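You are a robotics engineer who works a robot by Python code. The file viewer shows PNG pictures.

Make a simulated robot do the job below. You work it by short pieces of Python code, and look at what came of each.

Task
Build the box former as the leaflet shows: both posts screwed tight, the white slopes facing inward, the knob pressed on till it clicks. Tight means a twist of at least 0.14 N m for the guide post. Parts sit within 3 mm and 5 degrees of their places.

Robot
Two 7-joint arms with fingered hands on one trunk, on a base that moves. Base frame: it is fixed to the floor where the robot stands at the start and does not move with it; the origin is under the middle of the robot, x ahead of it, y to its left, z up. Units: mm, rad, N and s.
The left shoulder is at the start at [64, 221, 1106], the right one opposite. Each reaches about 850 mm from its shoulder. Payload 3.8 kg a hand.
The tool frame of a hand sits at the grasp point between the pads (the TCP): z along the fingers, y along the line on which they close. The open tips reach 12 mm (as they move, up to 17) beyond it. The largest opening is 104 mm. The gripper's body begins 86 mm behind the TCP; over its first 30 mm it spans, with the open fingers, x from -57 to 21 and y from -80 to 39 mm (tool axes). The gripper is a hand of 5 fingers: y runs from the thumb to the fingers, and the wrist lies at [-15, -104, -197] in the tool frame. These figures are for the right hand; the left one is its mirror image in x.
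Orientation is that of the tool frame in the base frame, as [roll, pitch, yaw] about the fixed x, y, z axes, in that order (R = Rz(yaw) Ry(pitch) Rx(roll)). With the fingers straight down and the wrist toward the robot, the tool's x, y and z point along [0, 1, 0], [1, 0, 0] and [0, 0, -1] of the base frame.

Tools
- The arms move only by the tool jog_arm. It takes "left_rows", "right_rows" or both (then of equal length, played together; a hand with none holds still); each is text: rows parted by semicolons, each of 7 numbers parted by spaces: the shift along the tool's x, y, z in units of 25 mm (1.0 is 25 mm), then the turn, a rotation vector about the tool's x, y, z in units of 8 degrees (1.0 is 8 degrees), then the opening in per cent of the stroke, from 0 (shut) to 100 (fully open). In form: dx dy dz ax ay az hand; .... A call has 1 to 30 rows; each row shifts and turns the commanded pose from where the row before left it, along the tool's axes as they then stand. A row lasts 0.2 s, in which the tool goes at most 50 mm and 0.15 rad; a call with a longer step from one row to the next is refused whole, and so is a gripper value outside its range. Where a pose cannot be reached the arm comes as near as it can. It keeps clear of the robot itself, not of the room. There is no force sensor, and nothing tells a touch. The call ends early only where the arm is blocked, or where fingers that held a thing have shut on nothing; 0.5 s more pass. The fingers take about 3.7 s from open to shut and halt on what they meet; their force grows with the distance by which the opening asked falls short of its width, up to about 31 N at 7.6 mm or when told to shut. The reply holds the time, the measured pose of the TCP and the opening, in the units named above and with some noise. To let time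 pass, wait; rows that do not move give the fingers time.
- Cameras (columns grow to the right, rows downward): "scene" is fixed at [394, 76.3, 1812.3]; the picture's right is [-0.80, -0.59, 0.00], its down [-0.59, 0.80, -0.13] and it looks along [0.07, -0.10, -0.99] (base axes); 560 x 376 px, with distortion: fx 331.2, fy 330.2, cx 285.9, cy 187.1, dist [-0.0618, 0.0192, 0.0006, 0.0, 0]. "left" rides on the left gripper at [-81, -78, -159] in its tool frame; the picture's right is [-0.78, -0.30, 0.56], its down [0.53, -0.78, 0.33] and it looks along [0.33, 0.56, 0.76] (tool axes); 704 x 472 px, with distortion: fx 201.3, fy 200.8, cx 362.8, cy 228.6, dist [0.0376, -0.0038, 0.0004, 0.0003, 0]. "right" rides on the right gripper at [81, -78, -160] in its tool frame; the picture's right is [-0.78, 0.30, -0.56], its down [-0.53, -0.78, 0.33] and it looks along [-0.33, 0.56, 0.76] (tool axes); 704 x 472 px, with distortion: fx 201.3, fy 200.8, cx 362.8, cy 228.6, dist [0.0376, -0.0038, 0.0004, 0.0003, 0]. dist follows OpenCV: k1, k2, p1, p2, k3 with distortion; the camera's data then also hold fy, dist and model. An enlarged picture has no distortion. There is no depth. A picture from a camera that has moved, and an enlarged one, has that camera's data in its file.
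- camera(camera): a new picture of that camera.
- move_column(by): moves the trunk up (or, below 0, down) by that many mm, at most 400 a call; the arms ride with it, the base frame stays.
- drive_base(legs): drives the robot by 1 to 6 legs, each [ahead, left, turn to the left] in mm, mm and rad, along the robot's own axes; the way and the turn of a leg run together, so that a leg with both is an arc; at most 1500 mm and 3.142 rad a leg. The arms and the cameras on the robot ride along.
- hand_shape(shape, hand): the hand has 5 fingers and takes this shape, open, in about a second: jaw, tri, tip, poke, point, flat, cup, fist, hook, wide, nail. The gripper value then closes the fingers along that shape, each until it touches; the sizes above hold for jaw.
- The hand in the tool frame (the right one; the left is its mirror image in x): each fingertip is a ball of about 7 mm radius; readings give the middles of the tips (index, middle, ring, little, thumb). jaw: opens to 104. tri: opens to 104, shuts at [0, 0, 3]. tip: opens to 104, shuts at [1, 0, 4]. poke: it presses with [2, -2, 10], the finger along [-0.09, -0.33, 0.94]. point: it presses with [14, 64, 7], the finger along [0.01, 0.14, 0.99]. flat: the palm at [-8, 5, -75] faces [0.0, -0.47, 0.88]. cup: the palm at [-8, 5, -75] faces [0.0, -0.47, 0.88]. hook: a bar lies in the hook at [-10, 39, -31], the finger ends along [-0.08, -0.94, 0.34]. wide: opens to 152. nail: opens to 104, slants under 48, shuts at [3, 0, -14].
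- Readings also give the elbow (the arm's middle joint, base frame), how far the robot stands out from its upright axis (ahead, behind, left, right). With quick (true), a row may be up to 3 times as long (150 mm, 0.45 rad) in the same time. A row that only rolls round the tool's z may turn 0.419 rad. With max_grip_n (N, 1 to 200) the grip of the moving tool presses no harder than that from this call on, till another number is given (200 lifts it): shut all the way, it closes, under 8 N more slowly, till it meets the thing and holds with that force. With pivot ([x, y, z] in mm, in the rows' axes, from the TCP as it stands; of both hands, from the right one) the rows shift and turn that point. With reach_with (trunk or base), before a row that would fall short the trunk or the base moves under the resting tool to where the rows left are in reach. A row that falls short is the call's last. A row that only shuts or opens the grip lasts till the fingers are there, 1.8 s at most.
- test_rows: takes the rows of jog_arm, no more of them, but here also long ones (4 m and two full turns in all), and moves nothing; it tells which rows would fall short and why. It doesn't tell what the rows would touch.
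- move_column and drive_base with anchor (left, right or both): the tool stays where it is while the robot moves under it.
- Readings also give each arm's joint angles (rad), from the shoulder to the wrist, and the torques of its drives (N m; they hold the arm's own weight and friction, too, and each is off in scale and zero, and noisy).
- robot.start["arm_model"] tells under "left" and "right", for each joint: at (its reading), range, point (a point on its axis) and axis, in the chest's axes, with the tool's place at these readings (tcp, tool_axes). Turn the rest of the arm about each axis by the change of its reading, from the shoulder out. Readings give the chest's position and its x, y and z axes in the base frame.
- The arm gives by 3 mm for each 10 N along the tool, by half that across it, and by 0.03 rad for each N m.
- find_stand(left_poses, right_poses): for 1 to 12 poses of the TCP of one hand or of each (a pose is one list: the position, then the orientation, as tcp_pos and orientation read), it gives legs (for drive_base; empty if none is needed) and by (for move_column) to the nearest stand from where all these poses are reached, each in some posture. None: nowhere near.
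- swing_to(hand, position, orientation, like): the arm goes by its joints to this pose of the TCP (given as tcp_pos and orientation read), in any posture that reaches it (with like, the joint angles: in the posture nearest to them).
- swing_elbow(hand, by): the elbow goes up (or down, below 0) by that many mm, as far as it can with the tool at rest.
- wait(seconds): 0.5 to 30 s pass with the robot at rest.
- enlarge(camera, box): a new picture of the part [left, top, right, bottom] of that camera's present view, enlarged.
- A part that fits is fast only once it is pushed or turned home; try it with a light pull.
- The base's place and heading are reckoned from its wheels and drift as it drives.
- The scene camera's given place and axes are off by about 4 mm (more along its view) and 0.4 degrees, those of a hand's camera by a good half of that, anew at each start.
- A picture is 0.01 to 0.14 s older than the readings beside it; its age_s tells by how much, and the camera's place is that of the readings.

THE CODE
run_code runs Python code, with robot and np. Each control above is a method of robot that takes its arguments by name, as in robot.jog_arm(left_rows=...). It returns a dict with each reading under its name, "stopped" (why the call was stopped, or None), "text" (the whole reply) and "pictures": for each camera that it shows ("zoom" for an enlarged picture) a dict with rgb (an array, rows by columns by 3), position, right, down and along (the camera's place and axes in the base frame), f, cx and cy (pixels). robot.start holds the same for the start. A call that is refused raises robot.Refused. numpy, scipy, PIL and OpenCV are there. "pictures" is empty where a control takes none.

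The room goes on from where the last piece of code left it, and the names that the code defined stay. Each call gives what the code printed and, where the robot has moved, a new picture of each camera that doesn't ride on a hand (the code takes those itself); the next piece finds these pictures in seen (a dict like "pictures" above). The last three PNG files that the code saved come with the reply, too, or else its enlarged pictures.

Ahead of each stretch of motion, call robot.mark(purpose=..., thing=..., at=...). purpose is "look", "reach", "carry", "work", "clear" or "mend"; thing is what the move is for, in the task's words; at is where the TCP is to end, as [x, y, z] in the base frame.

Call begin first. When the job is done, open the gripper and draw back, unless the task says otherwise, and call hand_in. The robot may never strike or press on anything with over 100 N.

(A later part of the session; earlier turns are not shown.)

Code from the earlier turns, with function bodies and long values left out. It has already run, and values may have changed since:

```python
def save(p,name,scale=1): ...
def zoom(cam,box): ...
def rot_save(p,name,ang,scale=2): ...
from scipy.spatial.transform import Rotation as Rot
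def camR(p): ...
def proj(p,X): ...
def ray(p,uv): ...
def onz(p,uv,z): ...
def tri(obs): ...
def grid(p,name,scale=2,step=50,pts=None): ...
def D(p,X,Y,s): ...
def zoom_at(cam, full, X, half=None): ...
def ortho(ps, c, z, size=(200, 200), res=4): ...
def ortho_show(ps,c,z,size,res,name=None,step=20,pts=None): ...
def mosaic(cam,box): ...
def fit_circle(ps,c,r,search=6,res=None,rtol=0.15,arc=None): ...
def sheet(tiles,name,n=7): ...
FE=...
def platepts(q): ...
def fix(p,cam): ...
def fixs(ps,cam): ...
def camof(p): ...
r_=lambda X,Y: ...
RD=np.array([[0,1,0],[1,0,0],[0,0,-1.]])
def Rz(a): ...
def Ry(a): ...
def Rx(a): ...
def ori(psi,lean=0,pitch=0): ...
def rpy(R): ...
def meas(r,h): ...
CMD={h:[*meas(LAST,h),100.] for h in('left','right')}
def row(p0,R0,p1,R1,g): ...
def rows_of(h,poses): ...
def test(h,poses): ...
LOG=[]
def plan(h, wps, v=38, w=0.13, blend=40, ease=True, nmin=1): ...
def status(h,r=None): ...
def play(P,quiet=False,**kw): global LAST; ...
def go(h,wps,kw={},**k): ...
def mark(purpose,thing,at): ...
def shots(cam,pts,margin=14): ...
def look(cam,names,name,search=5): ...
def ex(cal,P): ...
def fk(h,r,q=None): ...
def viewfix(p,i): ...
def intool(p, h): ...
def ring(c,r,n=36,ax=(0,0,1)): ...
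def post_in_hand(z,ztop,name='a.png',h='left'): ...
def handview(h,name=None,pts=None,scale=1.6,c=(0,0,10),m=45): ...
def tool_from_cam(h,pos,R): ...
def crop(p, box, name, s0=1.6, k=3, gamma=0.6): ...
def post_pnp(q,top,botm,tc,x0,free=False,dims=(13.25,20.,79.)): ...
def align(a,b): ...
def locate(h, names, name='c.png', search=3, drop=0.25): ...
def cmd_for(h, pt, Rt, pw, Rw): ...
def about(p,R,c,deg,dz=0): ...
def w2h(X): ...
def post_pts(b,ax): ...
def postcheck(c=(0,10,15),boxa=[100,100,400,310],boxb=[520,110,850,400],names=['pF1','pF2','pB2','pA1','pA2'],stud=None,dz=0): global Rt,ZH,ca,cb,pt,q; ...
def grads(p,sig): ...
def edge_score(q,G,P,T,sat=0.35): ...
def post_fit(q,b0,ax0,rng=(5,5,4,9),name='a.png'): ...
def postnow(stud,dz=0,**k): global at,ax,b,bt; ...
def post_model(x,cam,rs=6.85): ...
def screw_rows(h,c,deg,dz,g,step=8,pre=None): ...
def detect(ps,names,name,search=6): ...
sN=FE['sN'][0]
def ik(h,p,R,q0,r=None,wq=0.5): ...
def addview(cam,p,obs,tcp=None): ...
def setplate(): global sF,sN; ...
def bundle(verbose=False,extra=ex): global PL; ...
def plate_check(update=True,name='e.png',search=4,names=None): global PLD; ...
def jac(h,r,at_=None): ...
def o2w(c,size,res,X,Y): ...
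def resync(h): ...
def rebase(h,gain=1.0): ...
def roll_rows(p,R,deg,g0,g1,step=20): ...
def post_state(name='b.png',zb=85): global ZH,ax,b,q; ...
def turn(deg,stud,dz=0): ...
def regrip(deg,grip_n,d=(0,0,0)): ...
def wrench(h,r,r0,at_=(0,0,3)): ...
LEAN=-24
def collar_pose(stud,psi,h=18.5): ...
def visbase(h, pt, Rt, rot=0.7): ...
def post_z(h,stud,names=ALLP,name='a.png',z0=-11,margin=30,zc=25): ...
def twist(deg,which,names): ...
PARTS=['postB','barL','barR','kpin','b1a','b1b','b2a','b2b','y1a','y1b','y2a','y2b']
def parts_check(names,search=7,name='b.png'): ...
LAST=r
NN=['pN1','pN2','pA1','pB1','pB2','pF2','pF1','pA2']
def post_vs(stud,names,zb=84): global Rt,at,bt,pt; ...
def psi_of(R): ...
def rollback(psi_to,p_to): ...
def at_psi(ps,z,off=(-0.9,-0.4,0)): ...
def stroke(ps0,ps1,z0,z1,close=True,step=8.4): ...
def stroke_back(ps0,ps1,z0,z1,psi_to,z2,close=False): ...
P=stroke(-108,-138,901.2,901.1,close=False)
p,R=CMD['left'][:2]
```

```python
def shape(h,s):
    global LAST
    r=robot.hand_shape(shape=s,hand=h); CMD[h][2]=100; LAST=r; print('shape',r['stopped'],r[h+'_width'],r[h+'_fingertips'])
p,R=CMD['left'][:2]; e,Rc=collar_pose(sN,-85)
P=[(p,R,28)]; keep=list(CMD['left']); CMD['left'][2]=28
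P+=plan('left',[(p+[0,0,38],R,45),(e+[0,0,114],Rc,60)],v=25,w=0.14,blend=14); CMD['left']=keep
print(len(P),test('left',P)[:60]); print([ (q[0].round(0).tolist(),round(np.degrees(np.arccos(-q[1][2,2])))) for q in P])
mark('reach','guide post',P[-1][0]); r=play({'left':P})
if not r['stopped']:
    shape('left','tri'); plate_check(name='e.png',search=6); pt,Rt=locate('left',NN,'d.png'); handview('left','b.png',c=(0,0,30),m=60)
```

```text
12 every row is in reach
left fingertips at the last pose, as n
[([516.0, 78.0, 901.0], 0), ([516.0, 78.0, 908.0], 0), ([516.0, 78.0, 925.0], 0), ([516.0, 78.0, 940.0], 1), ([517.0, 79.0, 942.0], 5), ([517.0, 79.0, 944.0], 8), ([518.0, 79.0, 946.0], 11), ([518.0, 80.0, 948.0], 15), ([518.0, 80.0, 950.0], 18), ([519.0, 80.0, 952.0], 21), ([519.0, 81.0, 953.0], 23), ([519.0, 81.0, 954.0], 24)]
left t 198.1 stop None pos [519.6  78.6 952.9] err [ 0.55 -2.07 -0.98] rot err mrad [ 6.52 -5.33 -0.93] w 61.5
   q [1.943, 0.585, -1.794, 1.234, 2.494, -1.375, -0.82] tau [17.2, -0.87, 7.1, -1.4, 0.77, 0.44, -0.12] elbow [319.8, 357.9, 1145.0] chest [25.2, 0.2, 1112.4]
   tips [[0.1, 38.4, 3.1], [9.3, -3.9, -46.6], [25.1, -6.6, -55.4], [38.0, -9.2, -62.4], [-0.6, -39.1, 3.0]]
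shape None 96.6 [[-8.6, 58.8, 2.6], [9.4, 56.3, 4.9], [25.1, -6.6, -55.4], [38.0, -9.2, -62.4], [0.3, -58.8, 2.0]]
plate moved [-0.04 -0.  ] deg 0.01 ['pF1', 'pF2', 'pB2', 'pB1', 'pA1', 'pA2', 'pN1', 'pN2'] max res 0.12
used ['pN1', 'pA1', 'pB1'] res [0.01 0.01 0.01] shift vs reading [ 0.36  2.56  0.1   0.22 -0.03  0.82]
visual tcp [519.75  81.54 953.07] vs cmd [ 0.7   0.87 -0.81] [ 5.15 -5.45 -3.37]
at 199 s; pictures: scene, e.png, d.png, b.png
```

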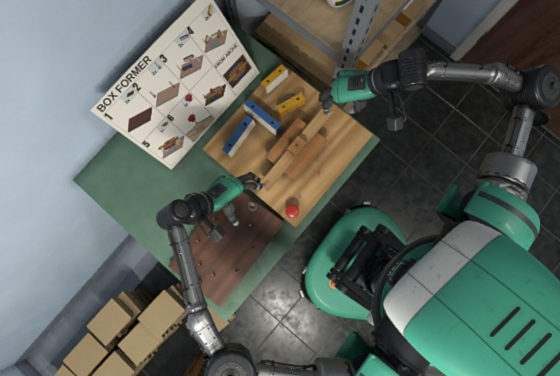

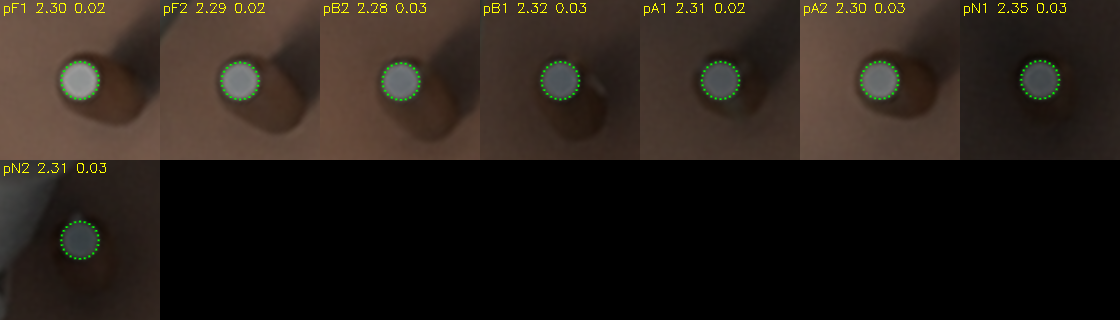

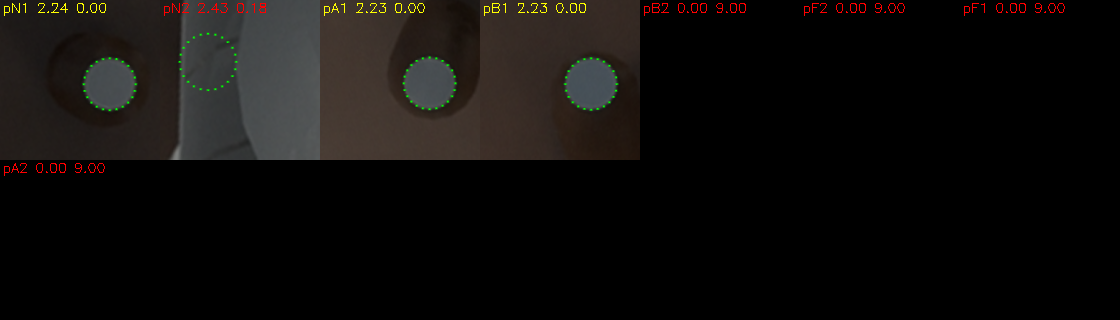

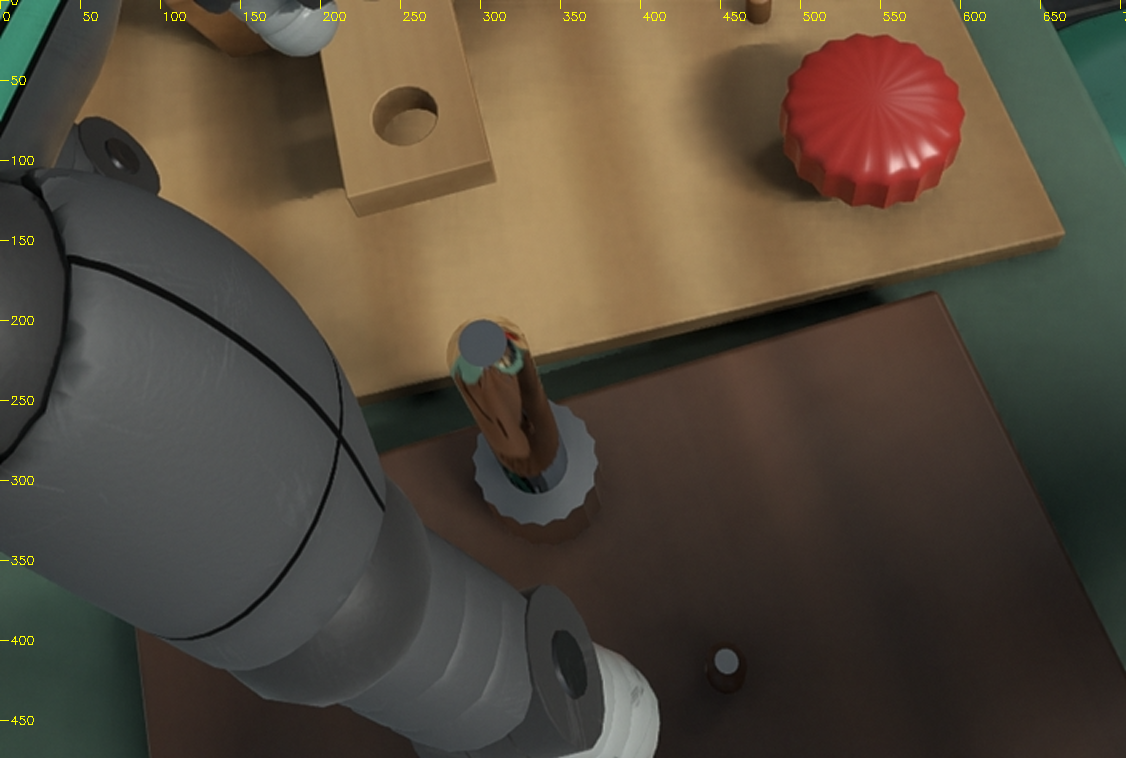

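```python
def worldviews(h,pt,Rt,pts,margin=30):
    f,zs=shots(h,pts,margin=margin); out=[]; M=Rt@RD.T
    for z in zs:
        qq=intool(z,h); qw=dict(qq); qw['position']=pt+M@qq['position']
        for k in('right','down','along'): qw[k]=M@qq[k]
        out.append(qw)
    return out
KV=worldviews('left',pt,Rt,[[418,19,832]],32)
e,Rc=collar_pose(sN,-85); ec=e-[0.7,0.9,0.5]
P=[(a,b_,36) for a,b_,_ in plan('left',[(ec,Rc,36)],v=11)]; print(len(P))
mark('reach','guide post',ec); r=play({'left':P})
plate_check(name='e.png',search=6); pt,Rt=post_z('left',sN,NN,zc=40,margin=32); print('want',e,'off in hand frame',ori(-85).T@(pt-e))
```

```text
13
left t 202.3 stop None pos [520.4  77.7 838.6] err [ 2.06 -2.07 -0.78] rot err mrad [ 5.69 -6.41 -3.52] w 38.0
   q [1.738, 0.557, -1.81, 1.189, 2.421, -1.248, -0.948] tau [16.31, -0.16, 7.02, -0.35, 0.76, 0.25, -0.21] elbow [324.2, 350.1, 1089.9] chest [25.2, 0.3, 1112.4]
   tips [[-9.1, 25.6, 4.2], [8.4, 25.3, 3.0], [25.1, -6.6, -55.4], [37.4, -8.6, -60.8], [-0.3, -26.2, 3.4]]
plate moved [0.03 0.02] deg 0.00 ['pF1', 'pA1', 'pA2', 'pN1'] max res 0.06
used ['pN1', 'pN2', 'pA1', 'pB1'] res [0.01 0.02 0.01 0.02] shift vs reading [-0.19  1.19 -0.28 -0.17  0.01  0.92]
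visual tcp [519.74  79.83 839.32] vs cmd [ 1.4   0.06 -0.06] [ 4.51 -6.35 -3.58]
DEPTH on axis [  0.03   0.   -12.08] tilt [-0.13  0.5 ] score 1.23 PHASE vs plate 1.8
want [519.04  80.67 839.88] off in hand frame [0.63 0.9  0.56]
at 202 s; pictures: scene, e.png, a.png
```

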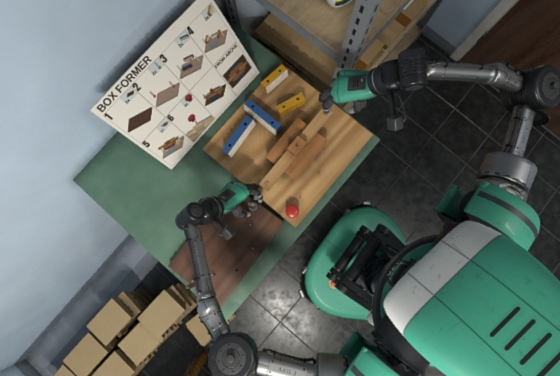

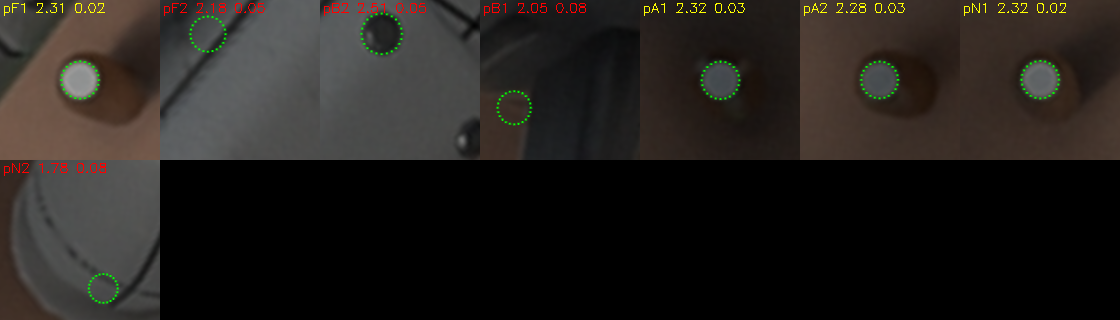

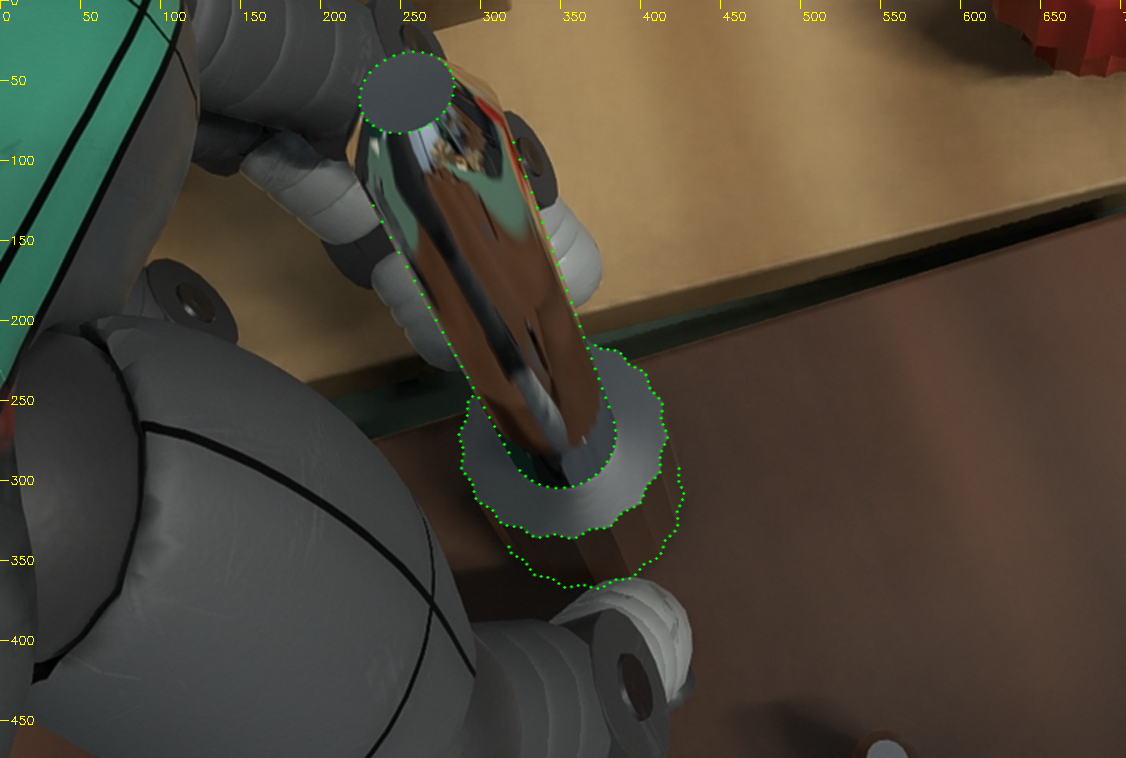

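```python
ec=CMD['left'][0]+[-0.7,0.8,-0.3]
mark('work','guide post',ec); r=play({'left':[(ec,Rc,32),(ec,Rc,0)]},max_grip_n=200)
plate_check(name='e.png',search=6); pt,Rt=post_z('left',sN,NN,zc=40,margin=32,name='b.png')
cF=ec+ori(-85)@[-1.5,0.8,0]; A_=dict(LAST)
if not r['stopped'] and r['left_width']>12: twist(14,'sN',NN)
```

```text
left t 204.0 stop None pos [518.   78.8 838.7] err [ 0.36 -1.77 -0.38] rot err mrad [ 3.69 -4.58 -3.72] w 16.4
   q [1.737, 0.565, -1.81, 1.197, 2.419, -1.246, -0.949] tau [17.72, -0.25, 7.35, -1.55, 0.68, 0.8, -0.15] elbow [326.1, 355.2, 1090.7] chest [25.0, 0.3, 1112.4]
   tips [[-9.9, 14.8, 3.4], [9.9, 15.2, 2.7], [24.6, -7.1, -59.7], [36.1, -7.0, -67.5], [-0.1, -14.4, 1.3]]
plate moved [0.   0.01] deg 0.00 ['pF1', 'pA1', 'pA2', 'pN1'] max res 0.05
used ['pN1', 'pN2', 'pA1', 'pB1'] res [0.02 0.02 0.01 0.01] shift vs reading [-0.32  1.09  0.22 -0.01 -0.12  0.2 ]
visual tcp [518.18  81.74 837.91] vs cmd [ 0.54  1.17 -1.16] [ 5.83 -5.43 -3.51]
DEPTH on axis [  0.07   0.01 -12.42] tilt [-0.09  0.36] score 1.13 PHASE vs plate 1.8
left t 205.3 stop None pos [518.8  78.4 837.2] err [ 0.98 -1.8  -1.88] rot err mrad [-3.1  -4.45  5.13] w 16.2
   q [1.716, 0.428, -1.803, 1.005, 2.429, -1.449, -1.152] tau [17.42, -0.66, 6.85, -0.61, 1.04, -0.2, -0.11] elbow [338.0, 315.3, 1083.7] chest [25.2, -0.0, 1112.5]
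   tips [[-8.1, 15.1, 3.6], [9.5, 15.7, 3.1], [25.2, -3.9, -66.7], [37.0, -5.2, -71.3], [-2.2, -16.4, 2.3]]
plate moved [ 0.02 -0.01] deg -0.01 ['pA1', 'pA2', 'pN1', 'pN2'] max res 0.06
used ['pN1', 'pN2', 'pA1', 'pB1'] res [0.01 0.02 0.01 0.01] shift vs reading [ 0.07  1.08 -0.14 -0.16  0.07  0.06]
visual tcp [518.85  81.02 838.04] vs cmd [ 1.03  0.82 -1.04] [-3.05 -3.29  6.01]
DEPTH on axis [  0.    -0.   -12.27] tilt [-0.02  0.35] score 1.13 PHASE vs plate 17.5
on hand, tool axes: F [ 2.81  0.29 -0.21] M [-0.05  0.31 -0.3 ] | 4-dof F [ 4.23  0.28 -0.44] Mz(world) 0.147 res [ 0.18 -0.11 -0.24 -0.13  0.09 -0.   -0.  ]
at 205 s; pictures: scene, b.png, e.png, a.png
```

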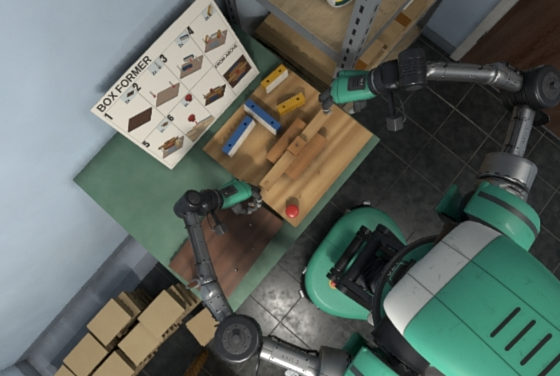

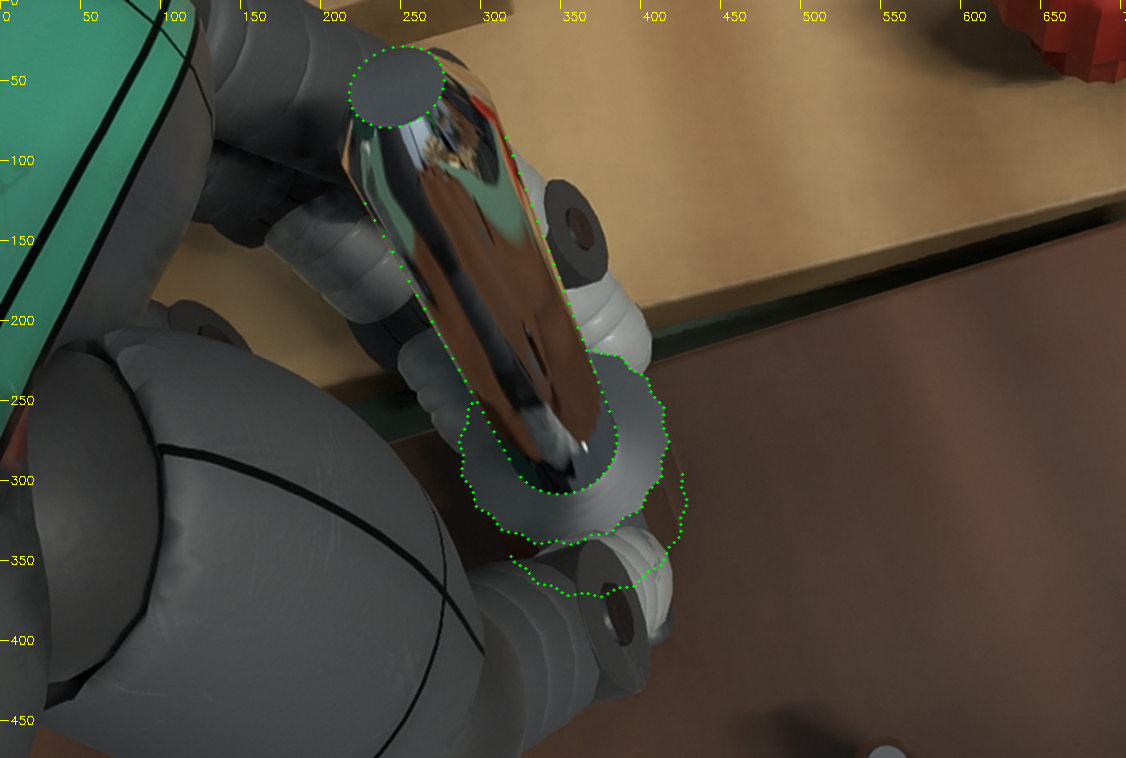

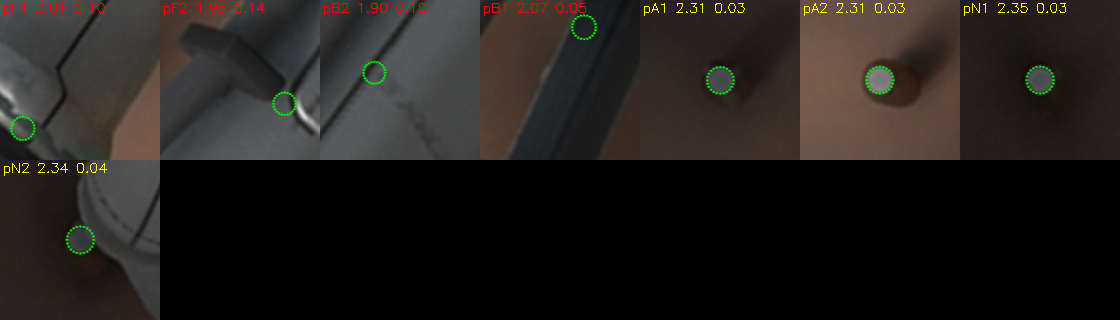

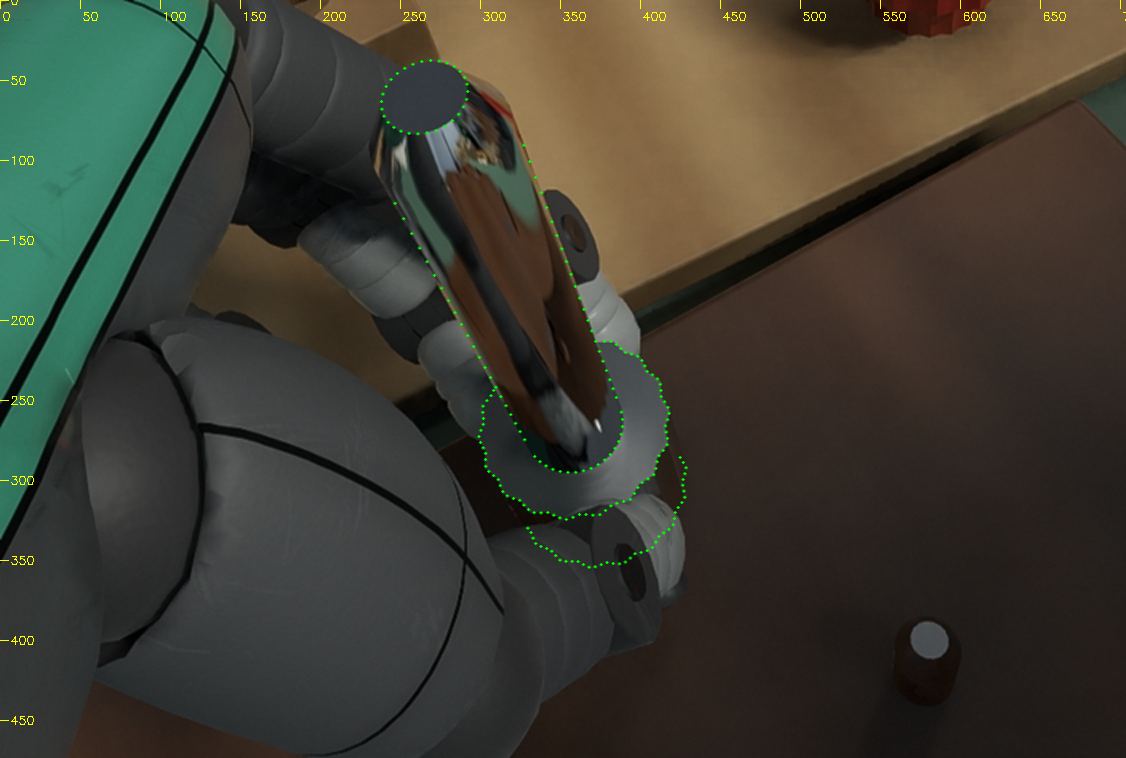

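```python
twist(12,'sN',NN); pt1,Rt1=locate('left',NN,None); B_=dict(LAST)
```

```text
left t 206.3 stop None pos [518.9  78.  837.2] err [ 1.   -1.85 -1.88] rot err mrad [-6.3   0.38  9.19] w 15.9
   q [1.695, 0.3, -1.787, 0.834, 2.395, -1.625, -1.321] tau [18.05, -1.76, 5.79, -0.71, 1.13, -0.77, -0.14] elbow [351.0, 278.3, 1077.3] chest [25.3, -0.2, 1112.5]
   tips [[-8.1, 15.1, 3.6], [9.5, 15.7, 3.1], [25.2, -3.9, -66.7], [37.0, -5.2, -71.3], [-2.2, -16.4, 2.3]]
plate moved [-0.03  0.  ] deg 0.01 ['pF2', 'pA1', 'pA2', 'pN1', 'pN2'] max res 0.07
used ['pN1', 'pN2', 'pA1', 'pB1', 'pA2'] res [0.02 0.03 0.01 0.01 0.  ] shift vs reading [0.3  2.23 0.25 0.08 0.13 2.05]
visual tcp [519.11  80.65 838.04] vs cmd [ 1.21  0.8  -1.04] [-5.74 -0.57  8.27]
DEPTH on axis [  0.    -0.   -12.26] tilt [0.14 0.37] score 1.26 PHASE vs plate 7.0
on hand, tool axes: F [-4.27  0.55  1.96] M [-0.29  2.14 -1.41] | 4-dof F [ 6.29 -0.33 -0.8 ] Mz(world) 0.302 res [ 1.07 -1.22 -1.1  -0.52  0.2  -0.03 -0.  ]
used ['pN1', 'pN2', 'pA1', 'pB1', 'pA2'] res [0.02 0.03 0.   0.01 0.  ] shift vs reading [0.3  2.23 0.25 0.09 0.14 2.04]
visual tcp [519.11  80.65 838.04] vs cmd [ 1.21  0.8  -1.04] [-5.74 -0.55  8.26]
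at 206 s; pictures: scene, e.png, a.png
```

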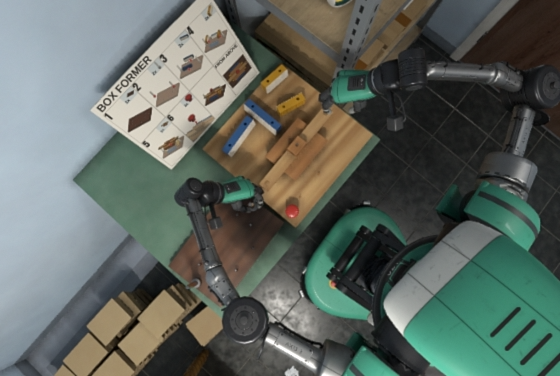

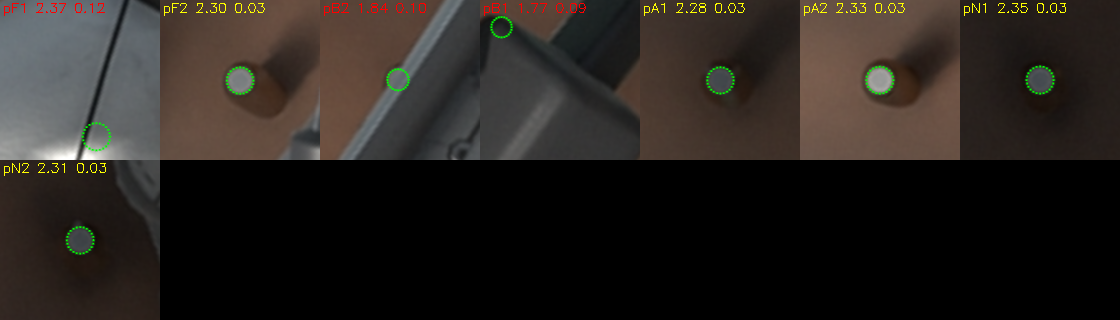

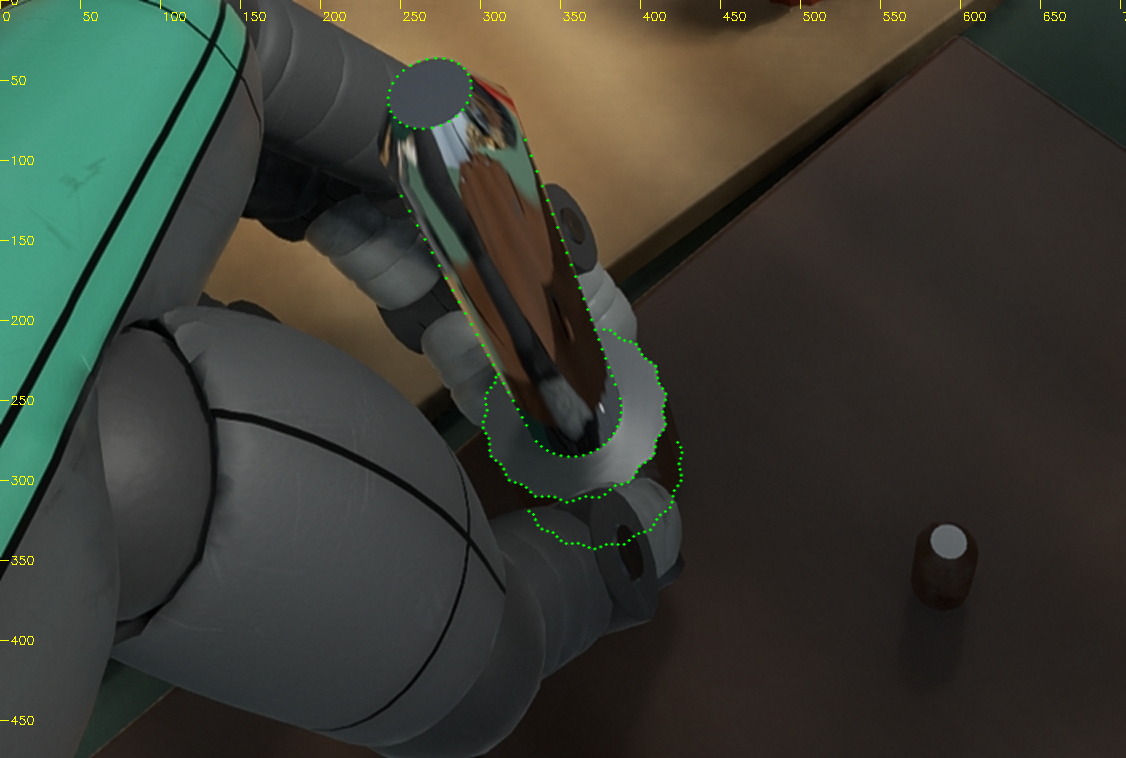

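```python
twist(12,'sN',NN); pt1,Rt1=locate('left',NN,None); B_=dict(LAST)
```

```text
left t 207.6 stop None pos [518.3  78.  838.5] err [ 0.4  -1.49 -0.58] rot err mrad [ 0.43 -3.7   5.91] w 15.5
   q [1.682, 0.173, -1.789, 0.674, 2.334, -1.78, -1.501] tau [18.6, -0.66, 4.59, -0.29, 0.75, -1.23, -0.16] elbow [354.7, 242.8, 1074.4] chest [25.5, -0.5, 1112.4]
   tips [[-8.7, 14.8, 4.1], [8.9, 15.1, 2.8], [25.2, -3.9, -66.7], [37.0, -5.2, -71.3], [-0.9, -16.6, 1.5]]
plate moved [-0.02 -0.02] deg -0.00 ['pF1', 'pF2', 'pB2', 'pA1', 'pN1', 'pN2'] max res 0.11
used ['pN1', 'pN2', 'pA1', 'pB1', 'pA2'] res [0.   0.01 0.03 0.01 0.03] shift vs reading [-0.11  2.   -0.33 -0.74  0.01 -1.64]
visual tcp [519.    80.38 837.81] vs cmd [ 1.1   0.88 -1.27] [-1.01 -4.16  6.68]
DEPTH on axis [ -0.     0.   -12.27] tilt [0.23 0.46] score 1.34 PHASE vs plate 16.7
on hand, tool axes: F [ 6.47 -0.33 -0.5 ] M [-0.5   0.38 -0.6 ] | 4-dof F [ 8.5  -0.23 -1.5 ] Mz(world) 0.435 res [ 1.89 -0.98 -1.77  0.15  0.21  0.1   0.  ]
used ['pN1', 'pN2', 'pA1', 'pB1', 'pA2'] res [0.   0.01 0.03 0.01 0.03] shift vs reading [-0.11  2.   -0.33 -0.73  0.01 -1.65]
visual tcp [519.    80.38 837.81] vs cmd [ 1.1   0.88 -1.27] [-1.   -4.16  6.68]
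at 208 s; pictures: scene, e.png, a.png
```

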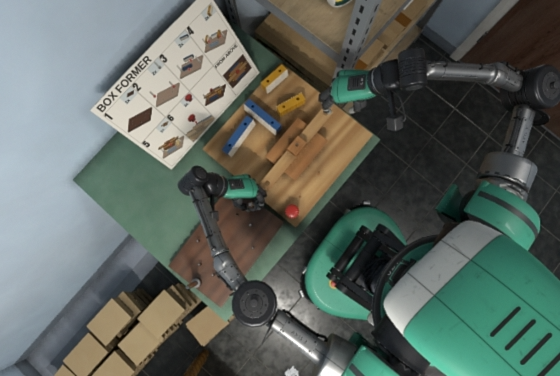

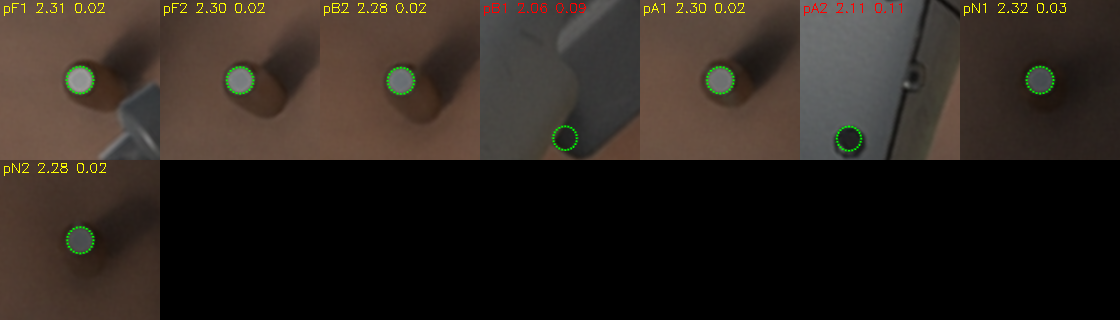

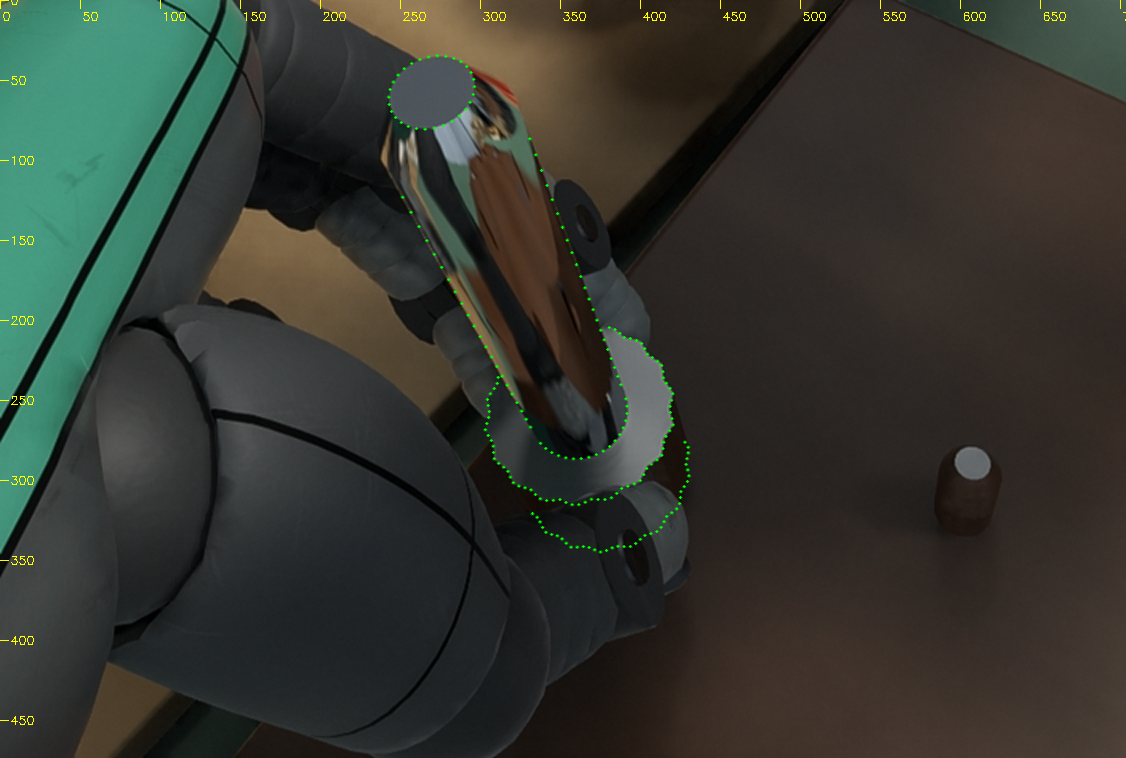

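```python
print(test('left',screw_rows('left',cF,-13,0,0,step=5))[:40])
twist(13,'sN',NN); pt1,Rt1=locate('left',NN,None); B_=dict(LAST)
```

```text
every row is in reach
left fingertips at
left t 208.8 stop None pos [517.4  77.6 837.7] err [-0.43 -1.52 -1.38] rot err mrad [-7.63  2.25 15.93] w 15.6
   q [1.665, 0.028, -1.803, 0.485, 2.258, -1.934, -1.717] tau [19.48, -1.03, 3.78, -1.24, 0.17, -0.82, -0.4] elbow [357.3, 201.3, 1071.6] chest [25.2, -0.4, 1112.5]
   tips [[-8.5, 14.0, 4.1], [8.9, 15.1, 2.8], [25.2, -3.9, -66.7], [37.0, -5.2, -71.3], [-2.7, -15.8, 3.0]]
plate moved [0.01 0.01] deg -0.01 ['pF1', 'pF2', 'pB2', 'pA1', 'pA2', 'pN1', 'pN2'] max res 0.12
used ['pN1', 'pN2', 'pA1', 'pB1', 'pA2'] res [0.01 0.   0.01 0.01 0.  ] shift vs reading [-0.14  0.83 -1.15 -0.11 -0.05  0.57]
visual tcp [518.55  79.94 837.73] vs cmd [ 0.72  0.82 -1.34] [-7.19  3.86 16.52]
DEPTH on axis [ -0.01   0.01 -12.21] tilt [0.35 0.43] score 1.29 PHASE vs plate 17.1
on hand, tool axes: F [-10.13   8.95   3.84] M [ 0.42  3.33 -2.26] | 4-dof F [ 6.53  1.11 -0.93] Mz(world) 0.662 res [ 1.96 -2.09 -2.51  0.03  0.19  0.09  0.01]
used ['pN1', 'pN2', 'pA1', 'pB1', 'pA2'] res [0.01 0.   0.01 0.01 0.  ] shift vs reading [-0.14  0.83 -1.15 -0.1  -0.05  0.57]
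visual tcp [518.55  79.94 837.73] vs cmd [ 0.72  0.82 -1.34] [-7.18  3.86 16.51]
at 209 s; pictures: scene, e.png, a.png
```

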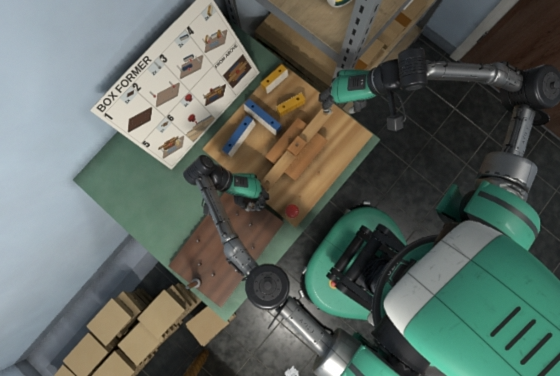

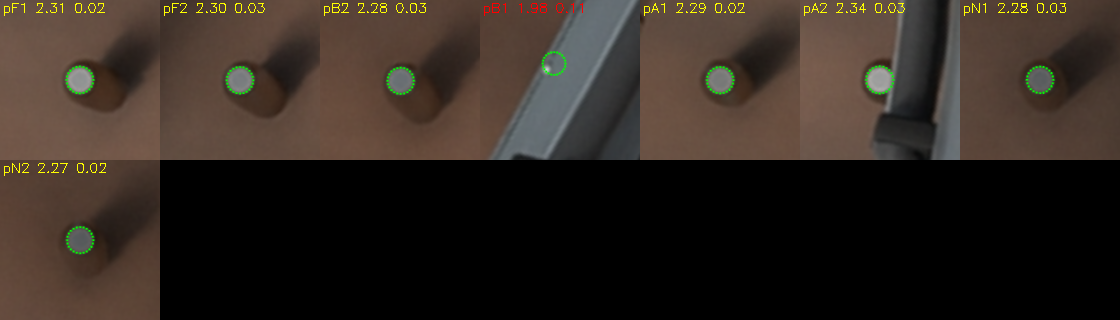

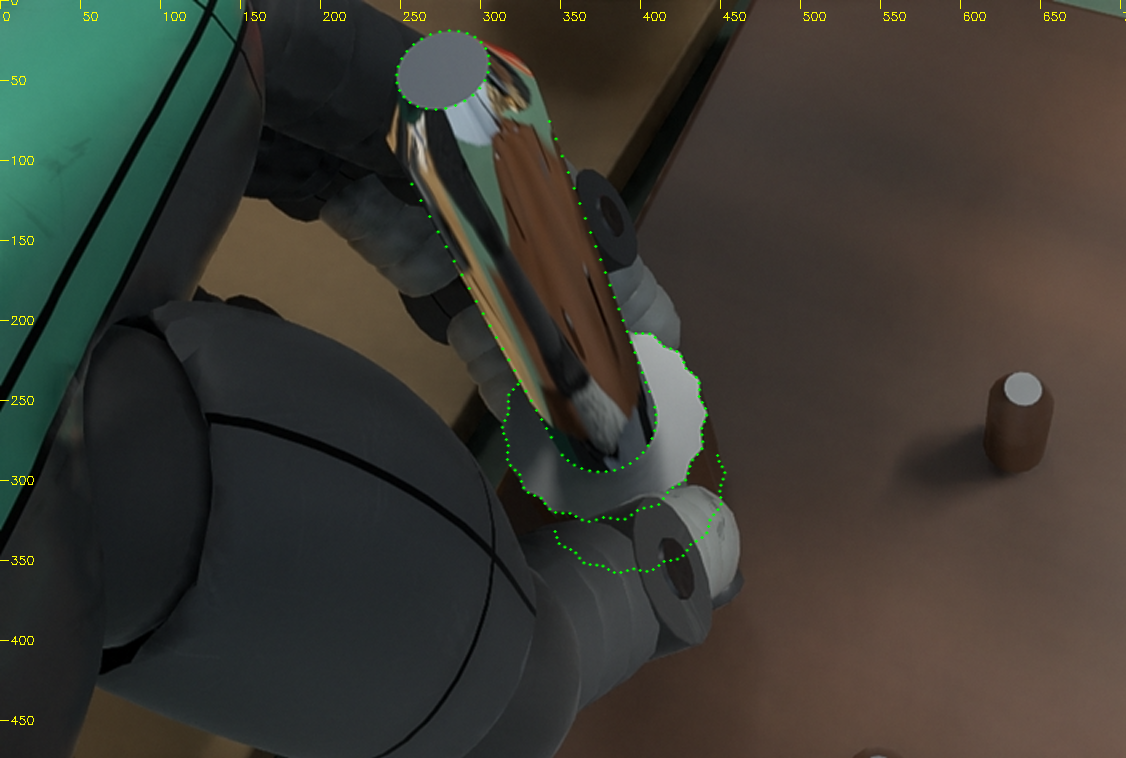

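```python
p,R=CMD['left'][:2]
mark('clear','guide post',p); r=play({'left':[(p,R,34)]})
pt2,Rt2=post_z('left',sN,NN,zc=40,margin=32,name=None or 'c.png'); print('spring back mrad',1e3*Rot.from_matrix(Rt2@Rt1.T).as_rotvec()); wrench('left',B_,LAST)
plate_check(name='e.png'); print(PARTS); parts_check(['b1a','b1b','b2a','b2b','y1a','y1b','y2a','y2b','barL','kpin'],search=4,name='b.png')
f,zs=shots('scene',[[x,y,844] for x in (600,680,740) for y in (0,-80,-160,-240,-320)],margin=45)
ortho_show(zs,(650,-160),844.2,(400,240),2.8,'a.png',pts=[FE[k][0] for k in ['b1a','b1b','b2a','b2b','y1a','y1b','y2a','y2b']]);
```

```text
left t 210.3 stop None pos [517.6  77.8 838.3] err [-0.23 -1.32 -0.78] rot err mrad [3.34 2.48 1.61] w 35.4
   q [1.667, 0.016, -1.808, 0.471, 2.251, -1.944, -1.731] tau [17.95, -0.83, 3.68, -1.29, 0.58, -0.59, -0.16] elbow [352.6, 195.9, 1070.8] chest [25.1, -0.4, 1112.5]
   tips [[-8.8, 24.4, 4.0], [9.1, 25.5, 3.5], [24.9, -7.7, -57.5], [36.9, -7.8, -63.1], [0.1, -25.8, 3.2]]
used ['pN1', 'pN2', 'pA1', 'pB1', 'pA2'] res [0.01 0.02 0.01 0.02 0.01] shift vs reading [ 1.8   1.17 -0.25  0.08  0.22 -0.56]
visual tcp [518.41  80.34 838.59] vs cmd [ 0.59  1.22 -0.49] [0.62 2.51 1.22]
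DEPTH on axis [  0.01  -0.01 -12.19] tilt [0.4  0.48] score 1.54 PHASE vs plate 16.7
spring back mrad [  7.78  -1.34 -15.3 ]
on hand, tool axes: F [-0.57  1.58  2.52] M [-0.42  0.17 -0.41] | 4-dof F [0.26 1.82 1.96] Mz(world) 0.348 res [ 0.22 -0.5   0.01  0.21 -0.18  0.01  0.01]
plate moved [0. 0.] deg 0.00 ['pF1', 'pF2', 'pB2', 'pA1', 'pA2', 'pN1', 'pN2'] max res 0.13
['postB', 'barL', 'barR', 'kpin', 'b1a', 'b1b', 'b2a', 'b2b', 'y1a', 'y1b', 'y2a', 'y2b']
b1a [687.23 -26.02 844.24] moved [0.02 0.04 0.  ]
b1b [ 690.36 -106.03  844.2 ] moved [ 0.02 -0.04  0.  ]
b2a [ 626.67 -158.85  844.19] moved [-0.02  0.04  0.  ]
b2b [ 706.45 -164.2   844.19] moved [0.   0.06 0.  ]
y1a [ 718.8  -258.14  844.24] moved [ 0.17 -0.08  0.  ]
y1b [ 710.09 -307.36  844.23] moved [ 0.11 -0.07  0.  ]
y2a [ 629.42 -220.28  844.2 ] moved [-0.03  0.01  0.  ]
y2b [ 609.81 -266.4   844.24] moved [ 0.15 -0.26  0.  ]
barL [524.36   1.31 864.22] moved [ 0.14 -0.01  0.  ]
kpin [ 518.4  -135.86  900.41] moved [-0.05  0.01  0.  ]
at 210 s; pictures: scene, e.png, b.png, a.png
```

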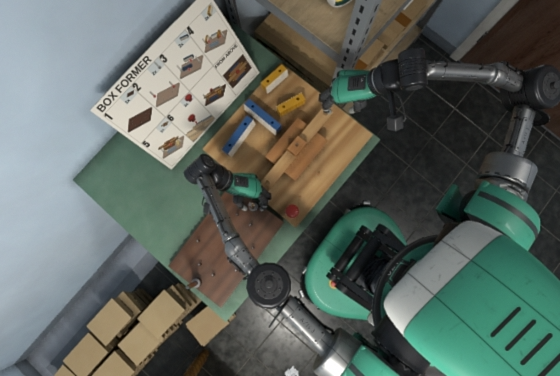

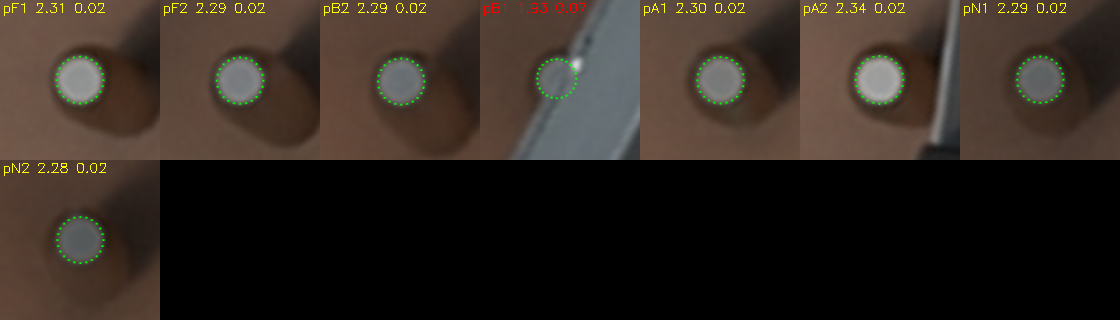

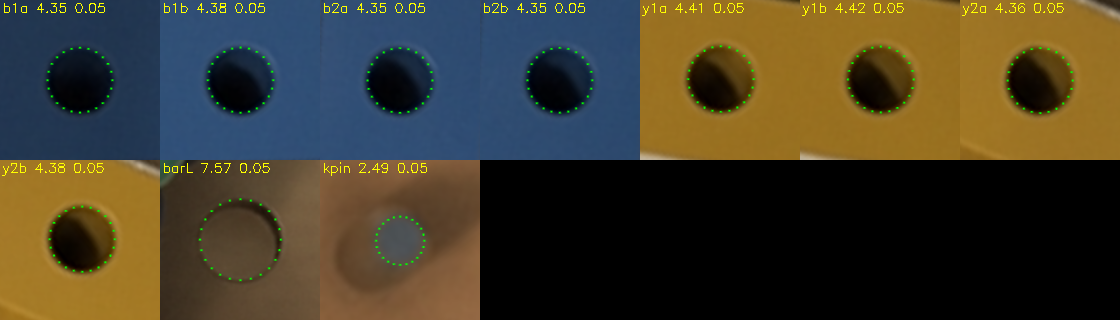

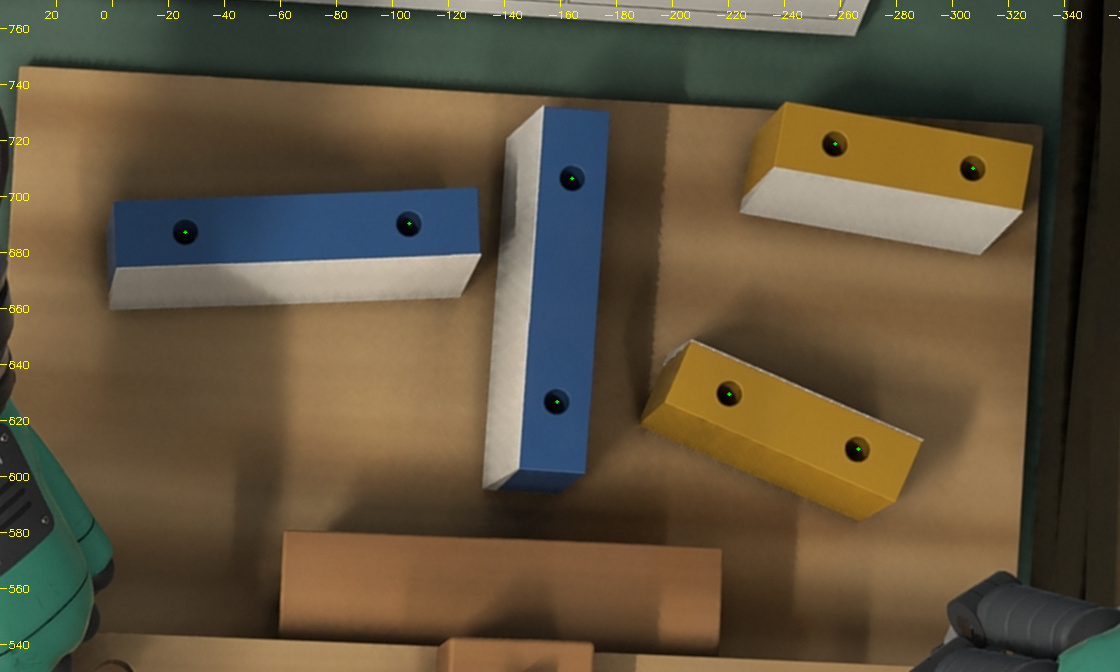

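```python
for c,r_ in LOG:
    if 114<r_['time']<121 or r_['time']>202: 
        p_,R_=meas(r_,'left'); print(r_['time'],r_['left_joint torques'],(1e3*Rot.from_matrix(R_@c['left'][1].T).as_rotvec()).round(1))
def blk(n,white):
    a,b_=FE[n+'a'][0],FE[n+'b'][0]; c=(np.array(a)+b_)/2; d=np.array(b_)-a; ang=np.degrees(np.arctan2(d[1],d[0]))+90
    if np.cos(np.radians(ang-white))<0: ang+=180
    return c,(ang+180)%360-180
def seat(n,white):
    a,b_=FE['p'+n+'1'][0],FE['p'+n+'2'][0]; c=(np.array(a)+b_)/2; d=np.array(b_)-a; ang=np.degrees(np.arctan2(d[1],d[0]))+90
    if np.cos(np.radians(ang-white))<0: ang+=180
    return c,(ang+180)%360-180
uv_=lambda a:np.array([np.cos(np.radians(a)),np.sin(np.radians(a)),0])
for n,w in (('b1',180),('b2',90),('y1',170),('y2',-25)): print(n,blk(n,w))
for n,w in (('B',180),('A',0),('N',90),('F',-90)): print(n,seat(n,w))
c,w=blk('b1',180); g1=c+uv_(w)*1.7+[0,0,-9]; R1=ori(w+180)
s,ws=seat('B',180); p1=s+uv_(ws)*1.7; p1[2]=848
p,R=CMD['left'][:2]
print(test('left',[(p+[0,0,118],R),(g1+[0,0,110],R1),(g1,R1),(g1+[0,0,70],R1),(p1+[0,0,50],ori(ws+180)),(p1,ori(ws+180))]))
c,w=blk('b2',90); g2=c+uv_(w)*1.7+[0,0,-9]; s,ws=seat('A',0); p2=s+uv_(ws)*1.7; p2[2]=848
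for L in (0,-10,-15):
    R2=ori(w,L); print(L,test('right',[(g2+[0,0,110],R2),(g2,R2),(g2+[0,0,125],R2),(p2+[0,0,115],ori(ws,L)),(p2,ori(ws,L))]))
```

```text
114.4 [8.68, -4.38, 7.97, 0.09, 0.06, 1.18, -0.11] [ 0.9 -0.5 -3.6]
116.3 [8.67, -3.75, 7.7, -0.25, -0.23, 1.24, -0.17] [ 0.9 -0.5 -3.6]
117.6 [9.57, -5.43, 8.75, 2.81, 1.23, 0.38, 0.01] [ 2.3 -2.9  8.7]
118.7 [9.78, -4.33, 7.45, 0.85, 1.07, -0.18, -0.22] [-1.2 -0.  13.3]
120.2 [10.55, -3.31, 7.86, -0.62, 0.54, 0.7, -0.16] [-1.2 -0.   4.3]
202.3 [16.31, -0.16, 7.02, -0.35, 0.76, 0.25, -0.21] [ 5.7 -6.4 -3.5]
204.0 [17.72, -0.25, 7.35, -1.55, 0.68, 0.8, -0.15] [ 3.7 -4.6 -3.7]
205.3 [17.42, -0.66, 6.85, -0.61, 1.04, -0.2, -0.11] [-3.1 -4.5  5.1]
206.3 [18.05, -1.76, 5.79, -0.71, 1.13, -0.77, -0.14] [-6.3  0.4  9.2]
207.6 [18.6, -0.66, 4.59, -0.29, 0.75, -1.23, -0.16] [ 0.4 -3.7  5.9]
208.8 [19.48, -1.03, 3.78, -1.24, 0.17, -0.82, -0.4] [-7.6  2.3 15.9]
210.3 [17.95, -0.83, 3.68, -1.29, 0.58, -0.59, -0.16] [3.3 2.5 1.6]
b1 (array([688.8 , -66.03, 844.22]), np.float64(-177.76158526044395))
b2 (array([ 666.56, -161.52,  844.19]), np.float64(86.16270398717745))
y1 (array([ 714.45, -282.75,  844.24]), np.float64(169.96460130461685))
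y2 (array([ 619.62, -243.34,  844.22]), np.float64(-23.03165367184431))
B (array([587.57, 217.09, 840.67]), np.float64(-179.7084083184361))
A (array([446.28, 216.37, 840.67]), np.float64(0.2915916815638866))
N (array([517.39, 126.07, 840.67]), np.float64(90.29159168156394))
F (array([516.47, 307.39, 840.67]), np.float64(-89.70840831843606))
every row is in reach
left fingertips at the last pose, as now bent (base frame): [[610.0, 207.0, 843.0], [611.0, 225.0, 843.0], [578.0, 241.0, 904.0], [578.0, 253.0, 910.0], [560.0, 216.0, 844.0]]
0 right hand would fall short: row 4, 5 (row 4: the arm would meet the other arm; short by 259.0 mm and 0.89 rad; the last pose is in reach with the trunk moved by 50.0 mm; with reach_with the robot looks for a place from which the rows are in reach)
right fingertips at the last pose, as now bent (base frame): [[477.0, 226.0, 845.0], [477.0, 209.0, 845.0], [442.0, 192.0, 904.0], [441.0, 180.0, 911.0], [421.0, 216.0, 846.0]]
-10 right hand would fall short: row 4, 5 (row 4: the arm would meet the other arm; short by 262.0 mm and 0.908 rad; the last pose is in reach with the trunk moved by 50.0 mm; with reach_with the robot looks for a place from which the rows are in reach)
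right fingertips at the last pose, as now bent (base frame): [[477.0, 225.0, 843.0], [477.0, 208.0, 846.0], [442.0, 201.0, 907.0], [441.0, 191.0, 916.0], [421.0, 216.0, 846.0]]
-15 right hand would fall short: row 4, 5 (row 4: the arm would meet the other arm; short by 263.0 mm and 0.908 rad; no clear posture reaches the last pose from here; it does with the base 0.0 mm ahead and 100.0 to the left and the trunk moved by -150.0; it does with the tool turned by [0.367, -0.349, 0.087] rad about the base axes; with reach_with the robot looks for a place from which the rows are in reach)
right fingertips at the last pose, as now bent (base frame): [[477.0, 224.0, 842.0], [477.0, 208.0, 847.0], [442.0, 207.0, 908.0], [441.0, 197.0, 918.0], [421.0, 216.0, 846.0]]
at 210 s; pictures: scene
```

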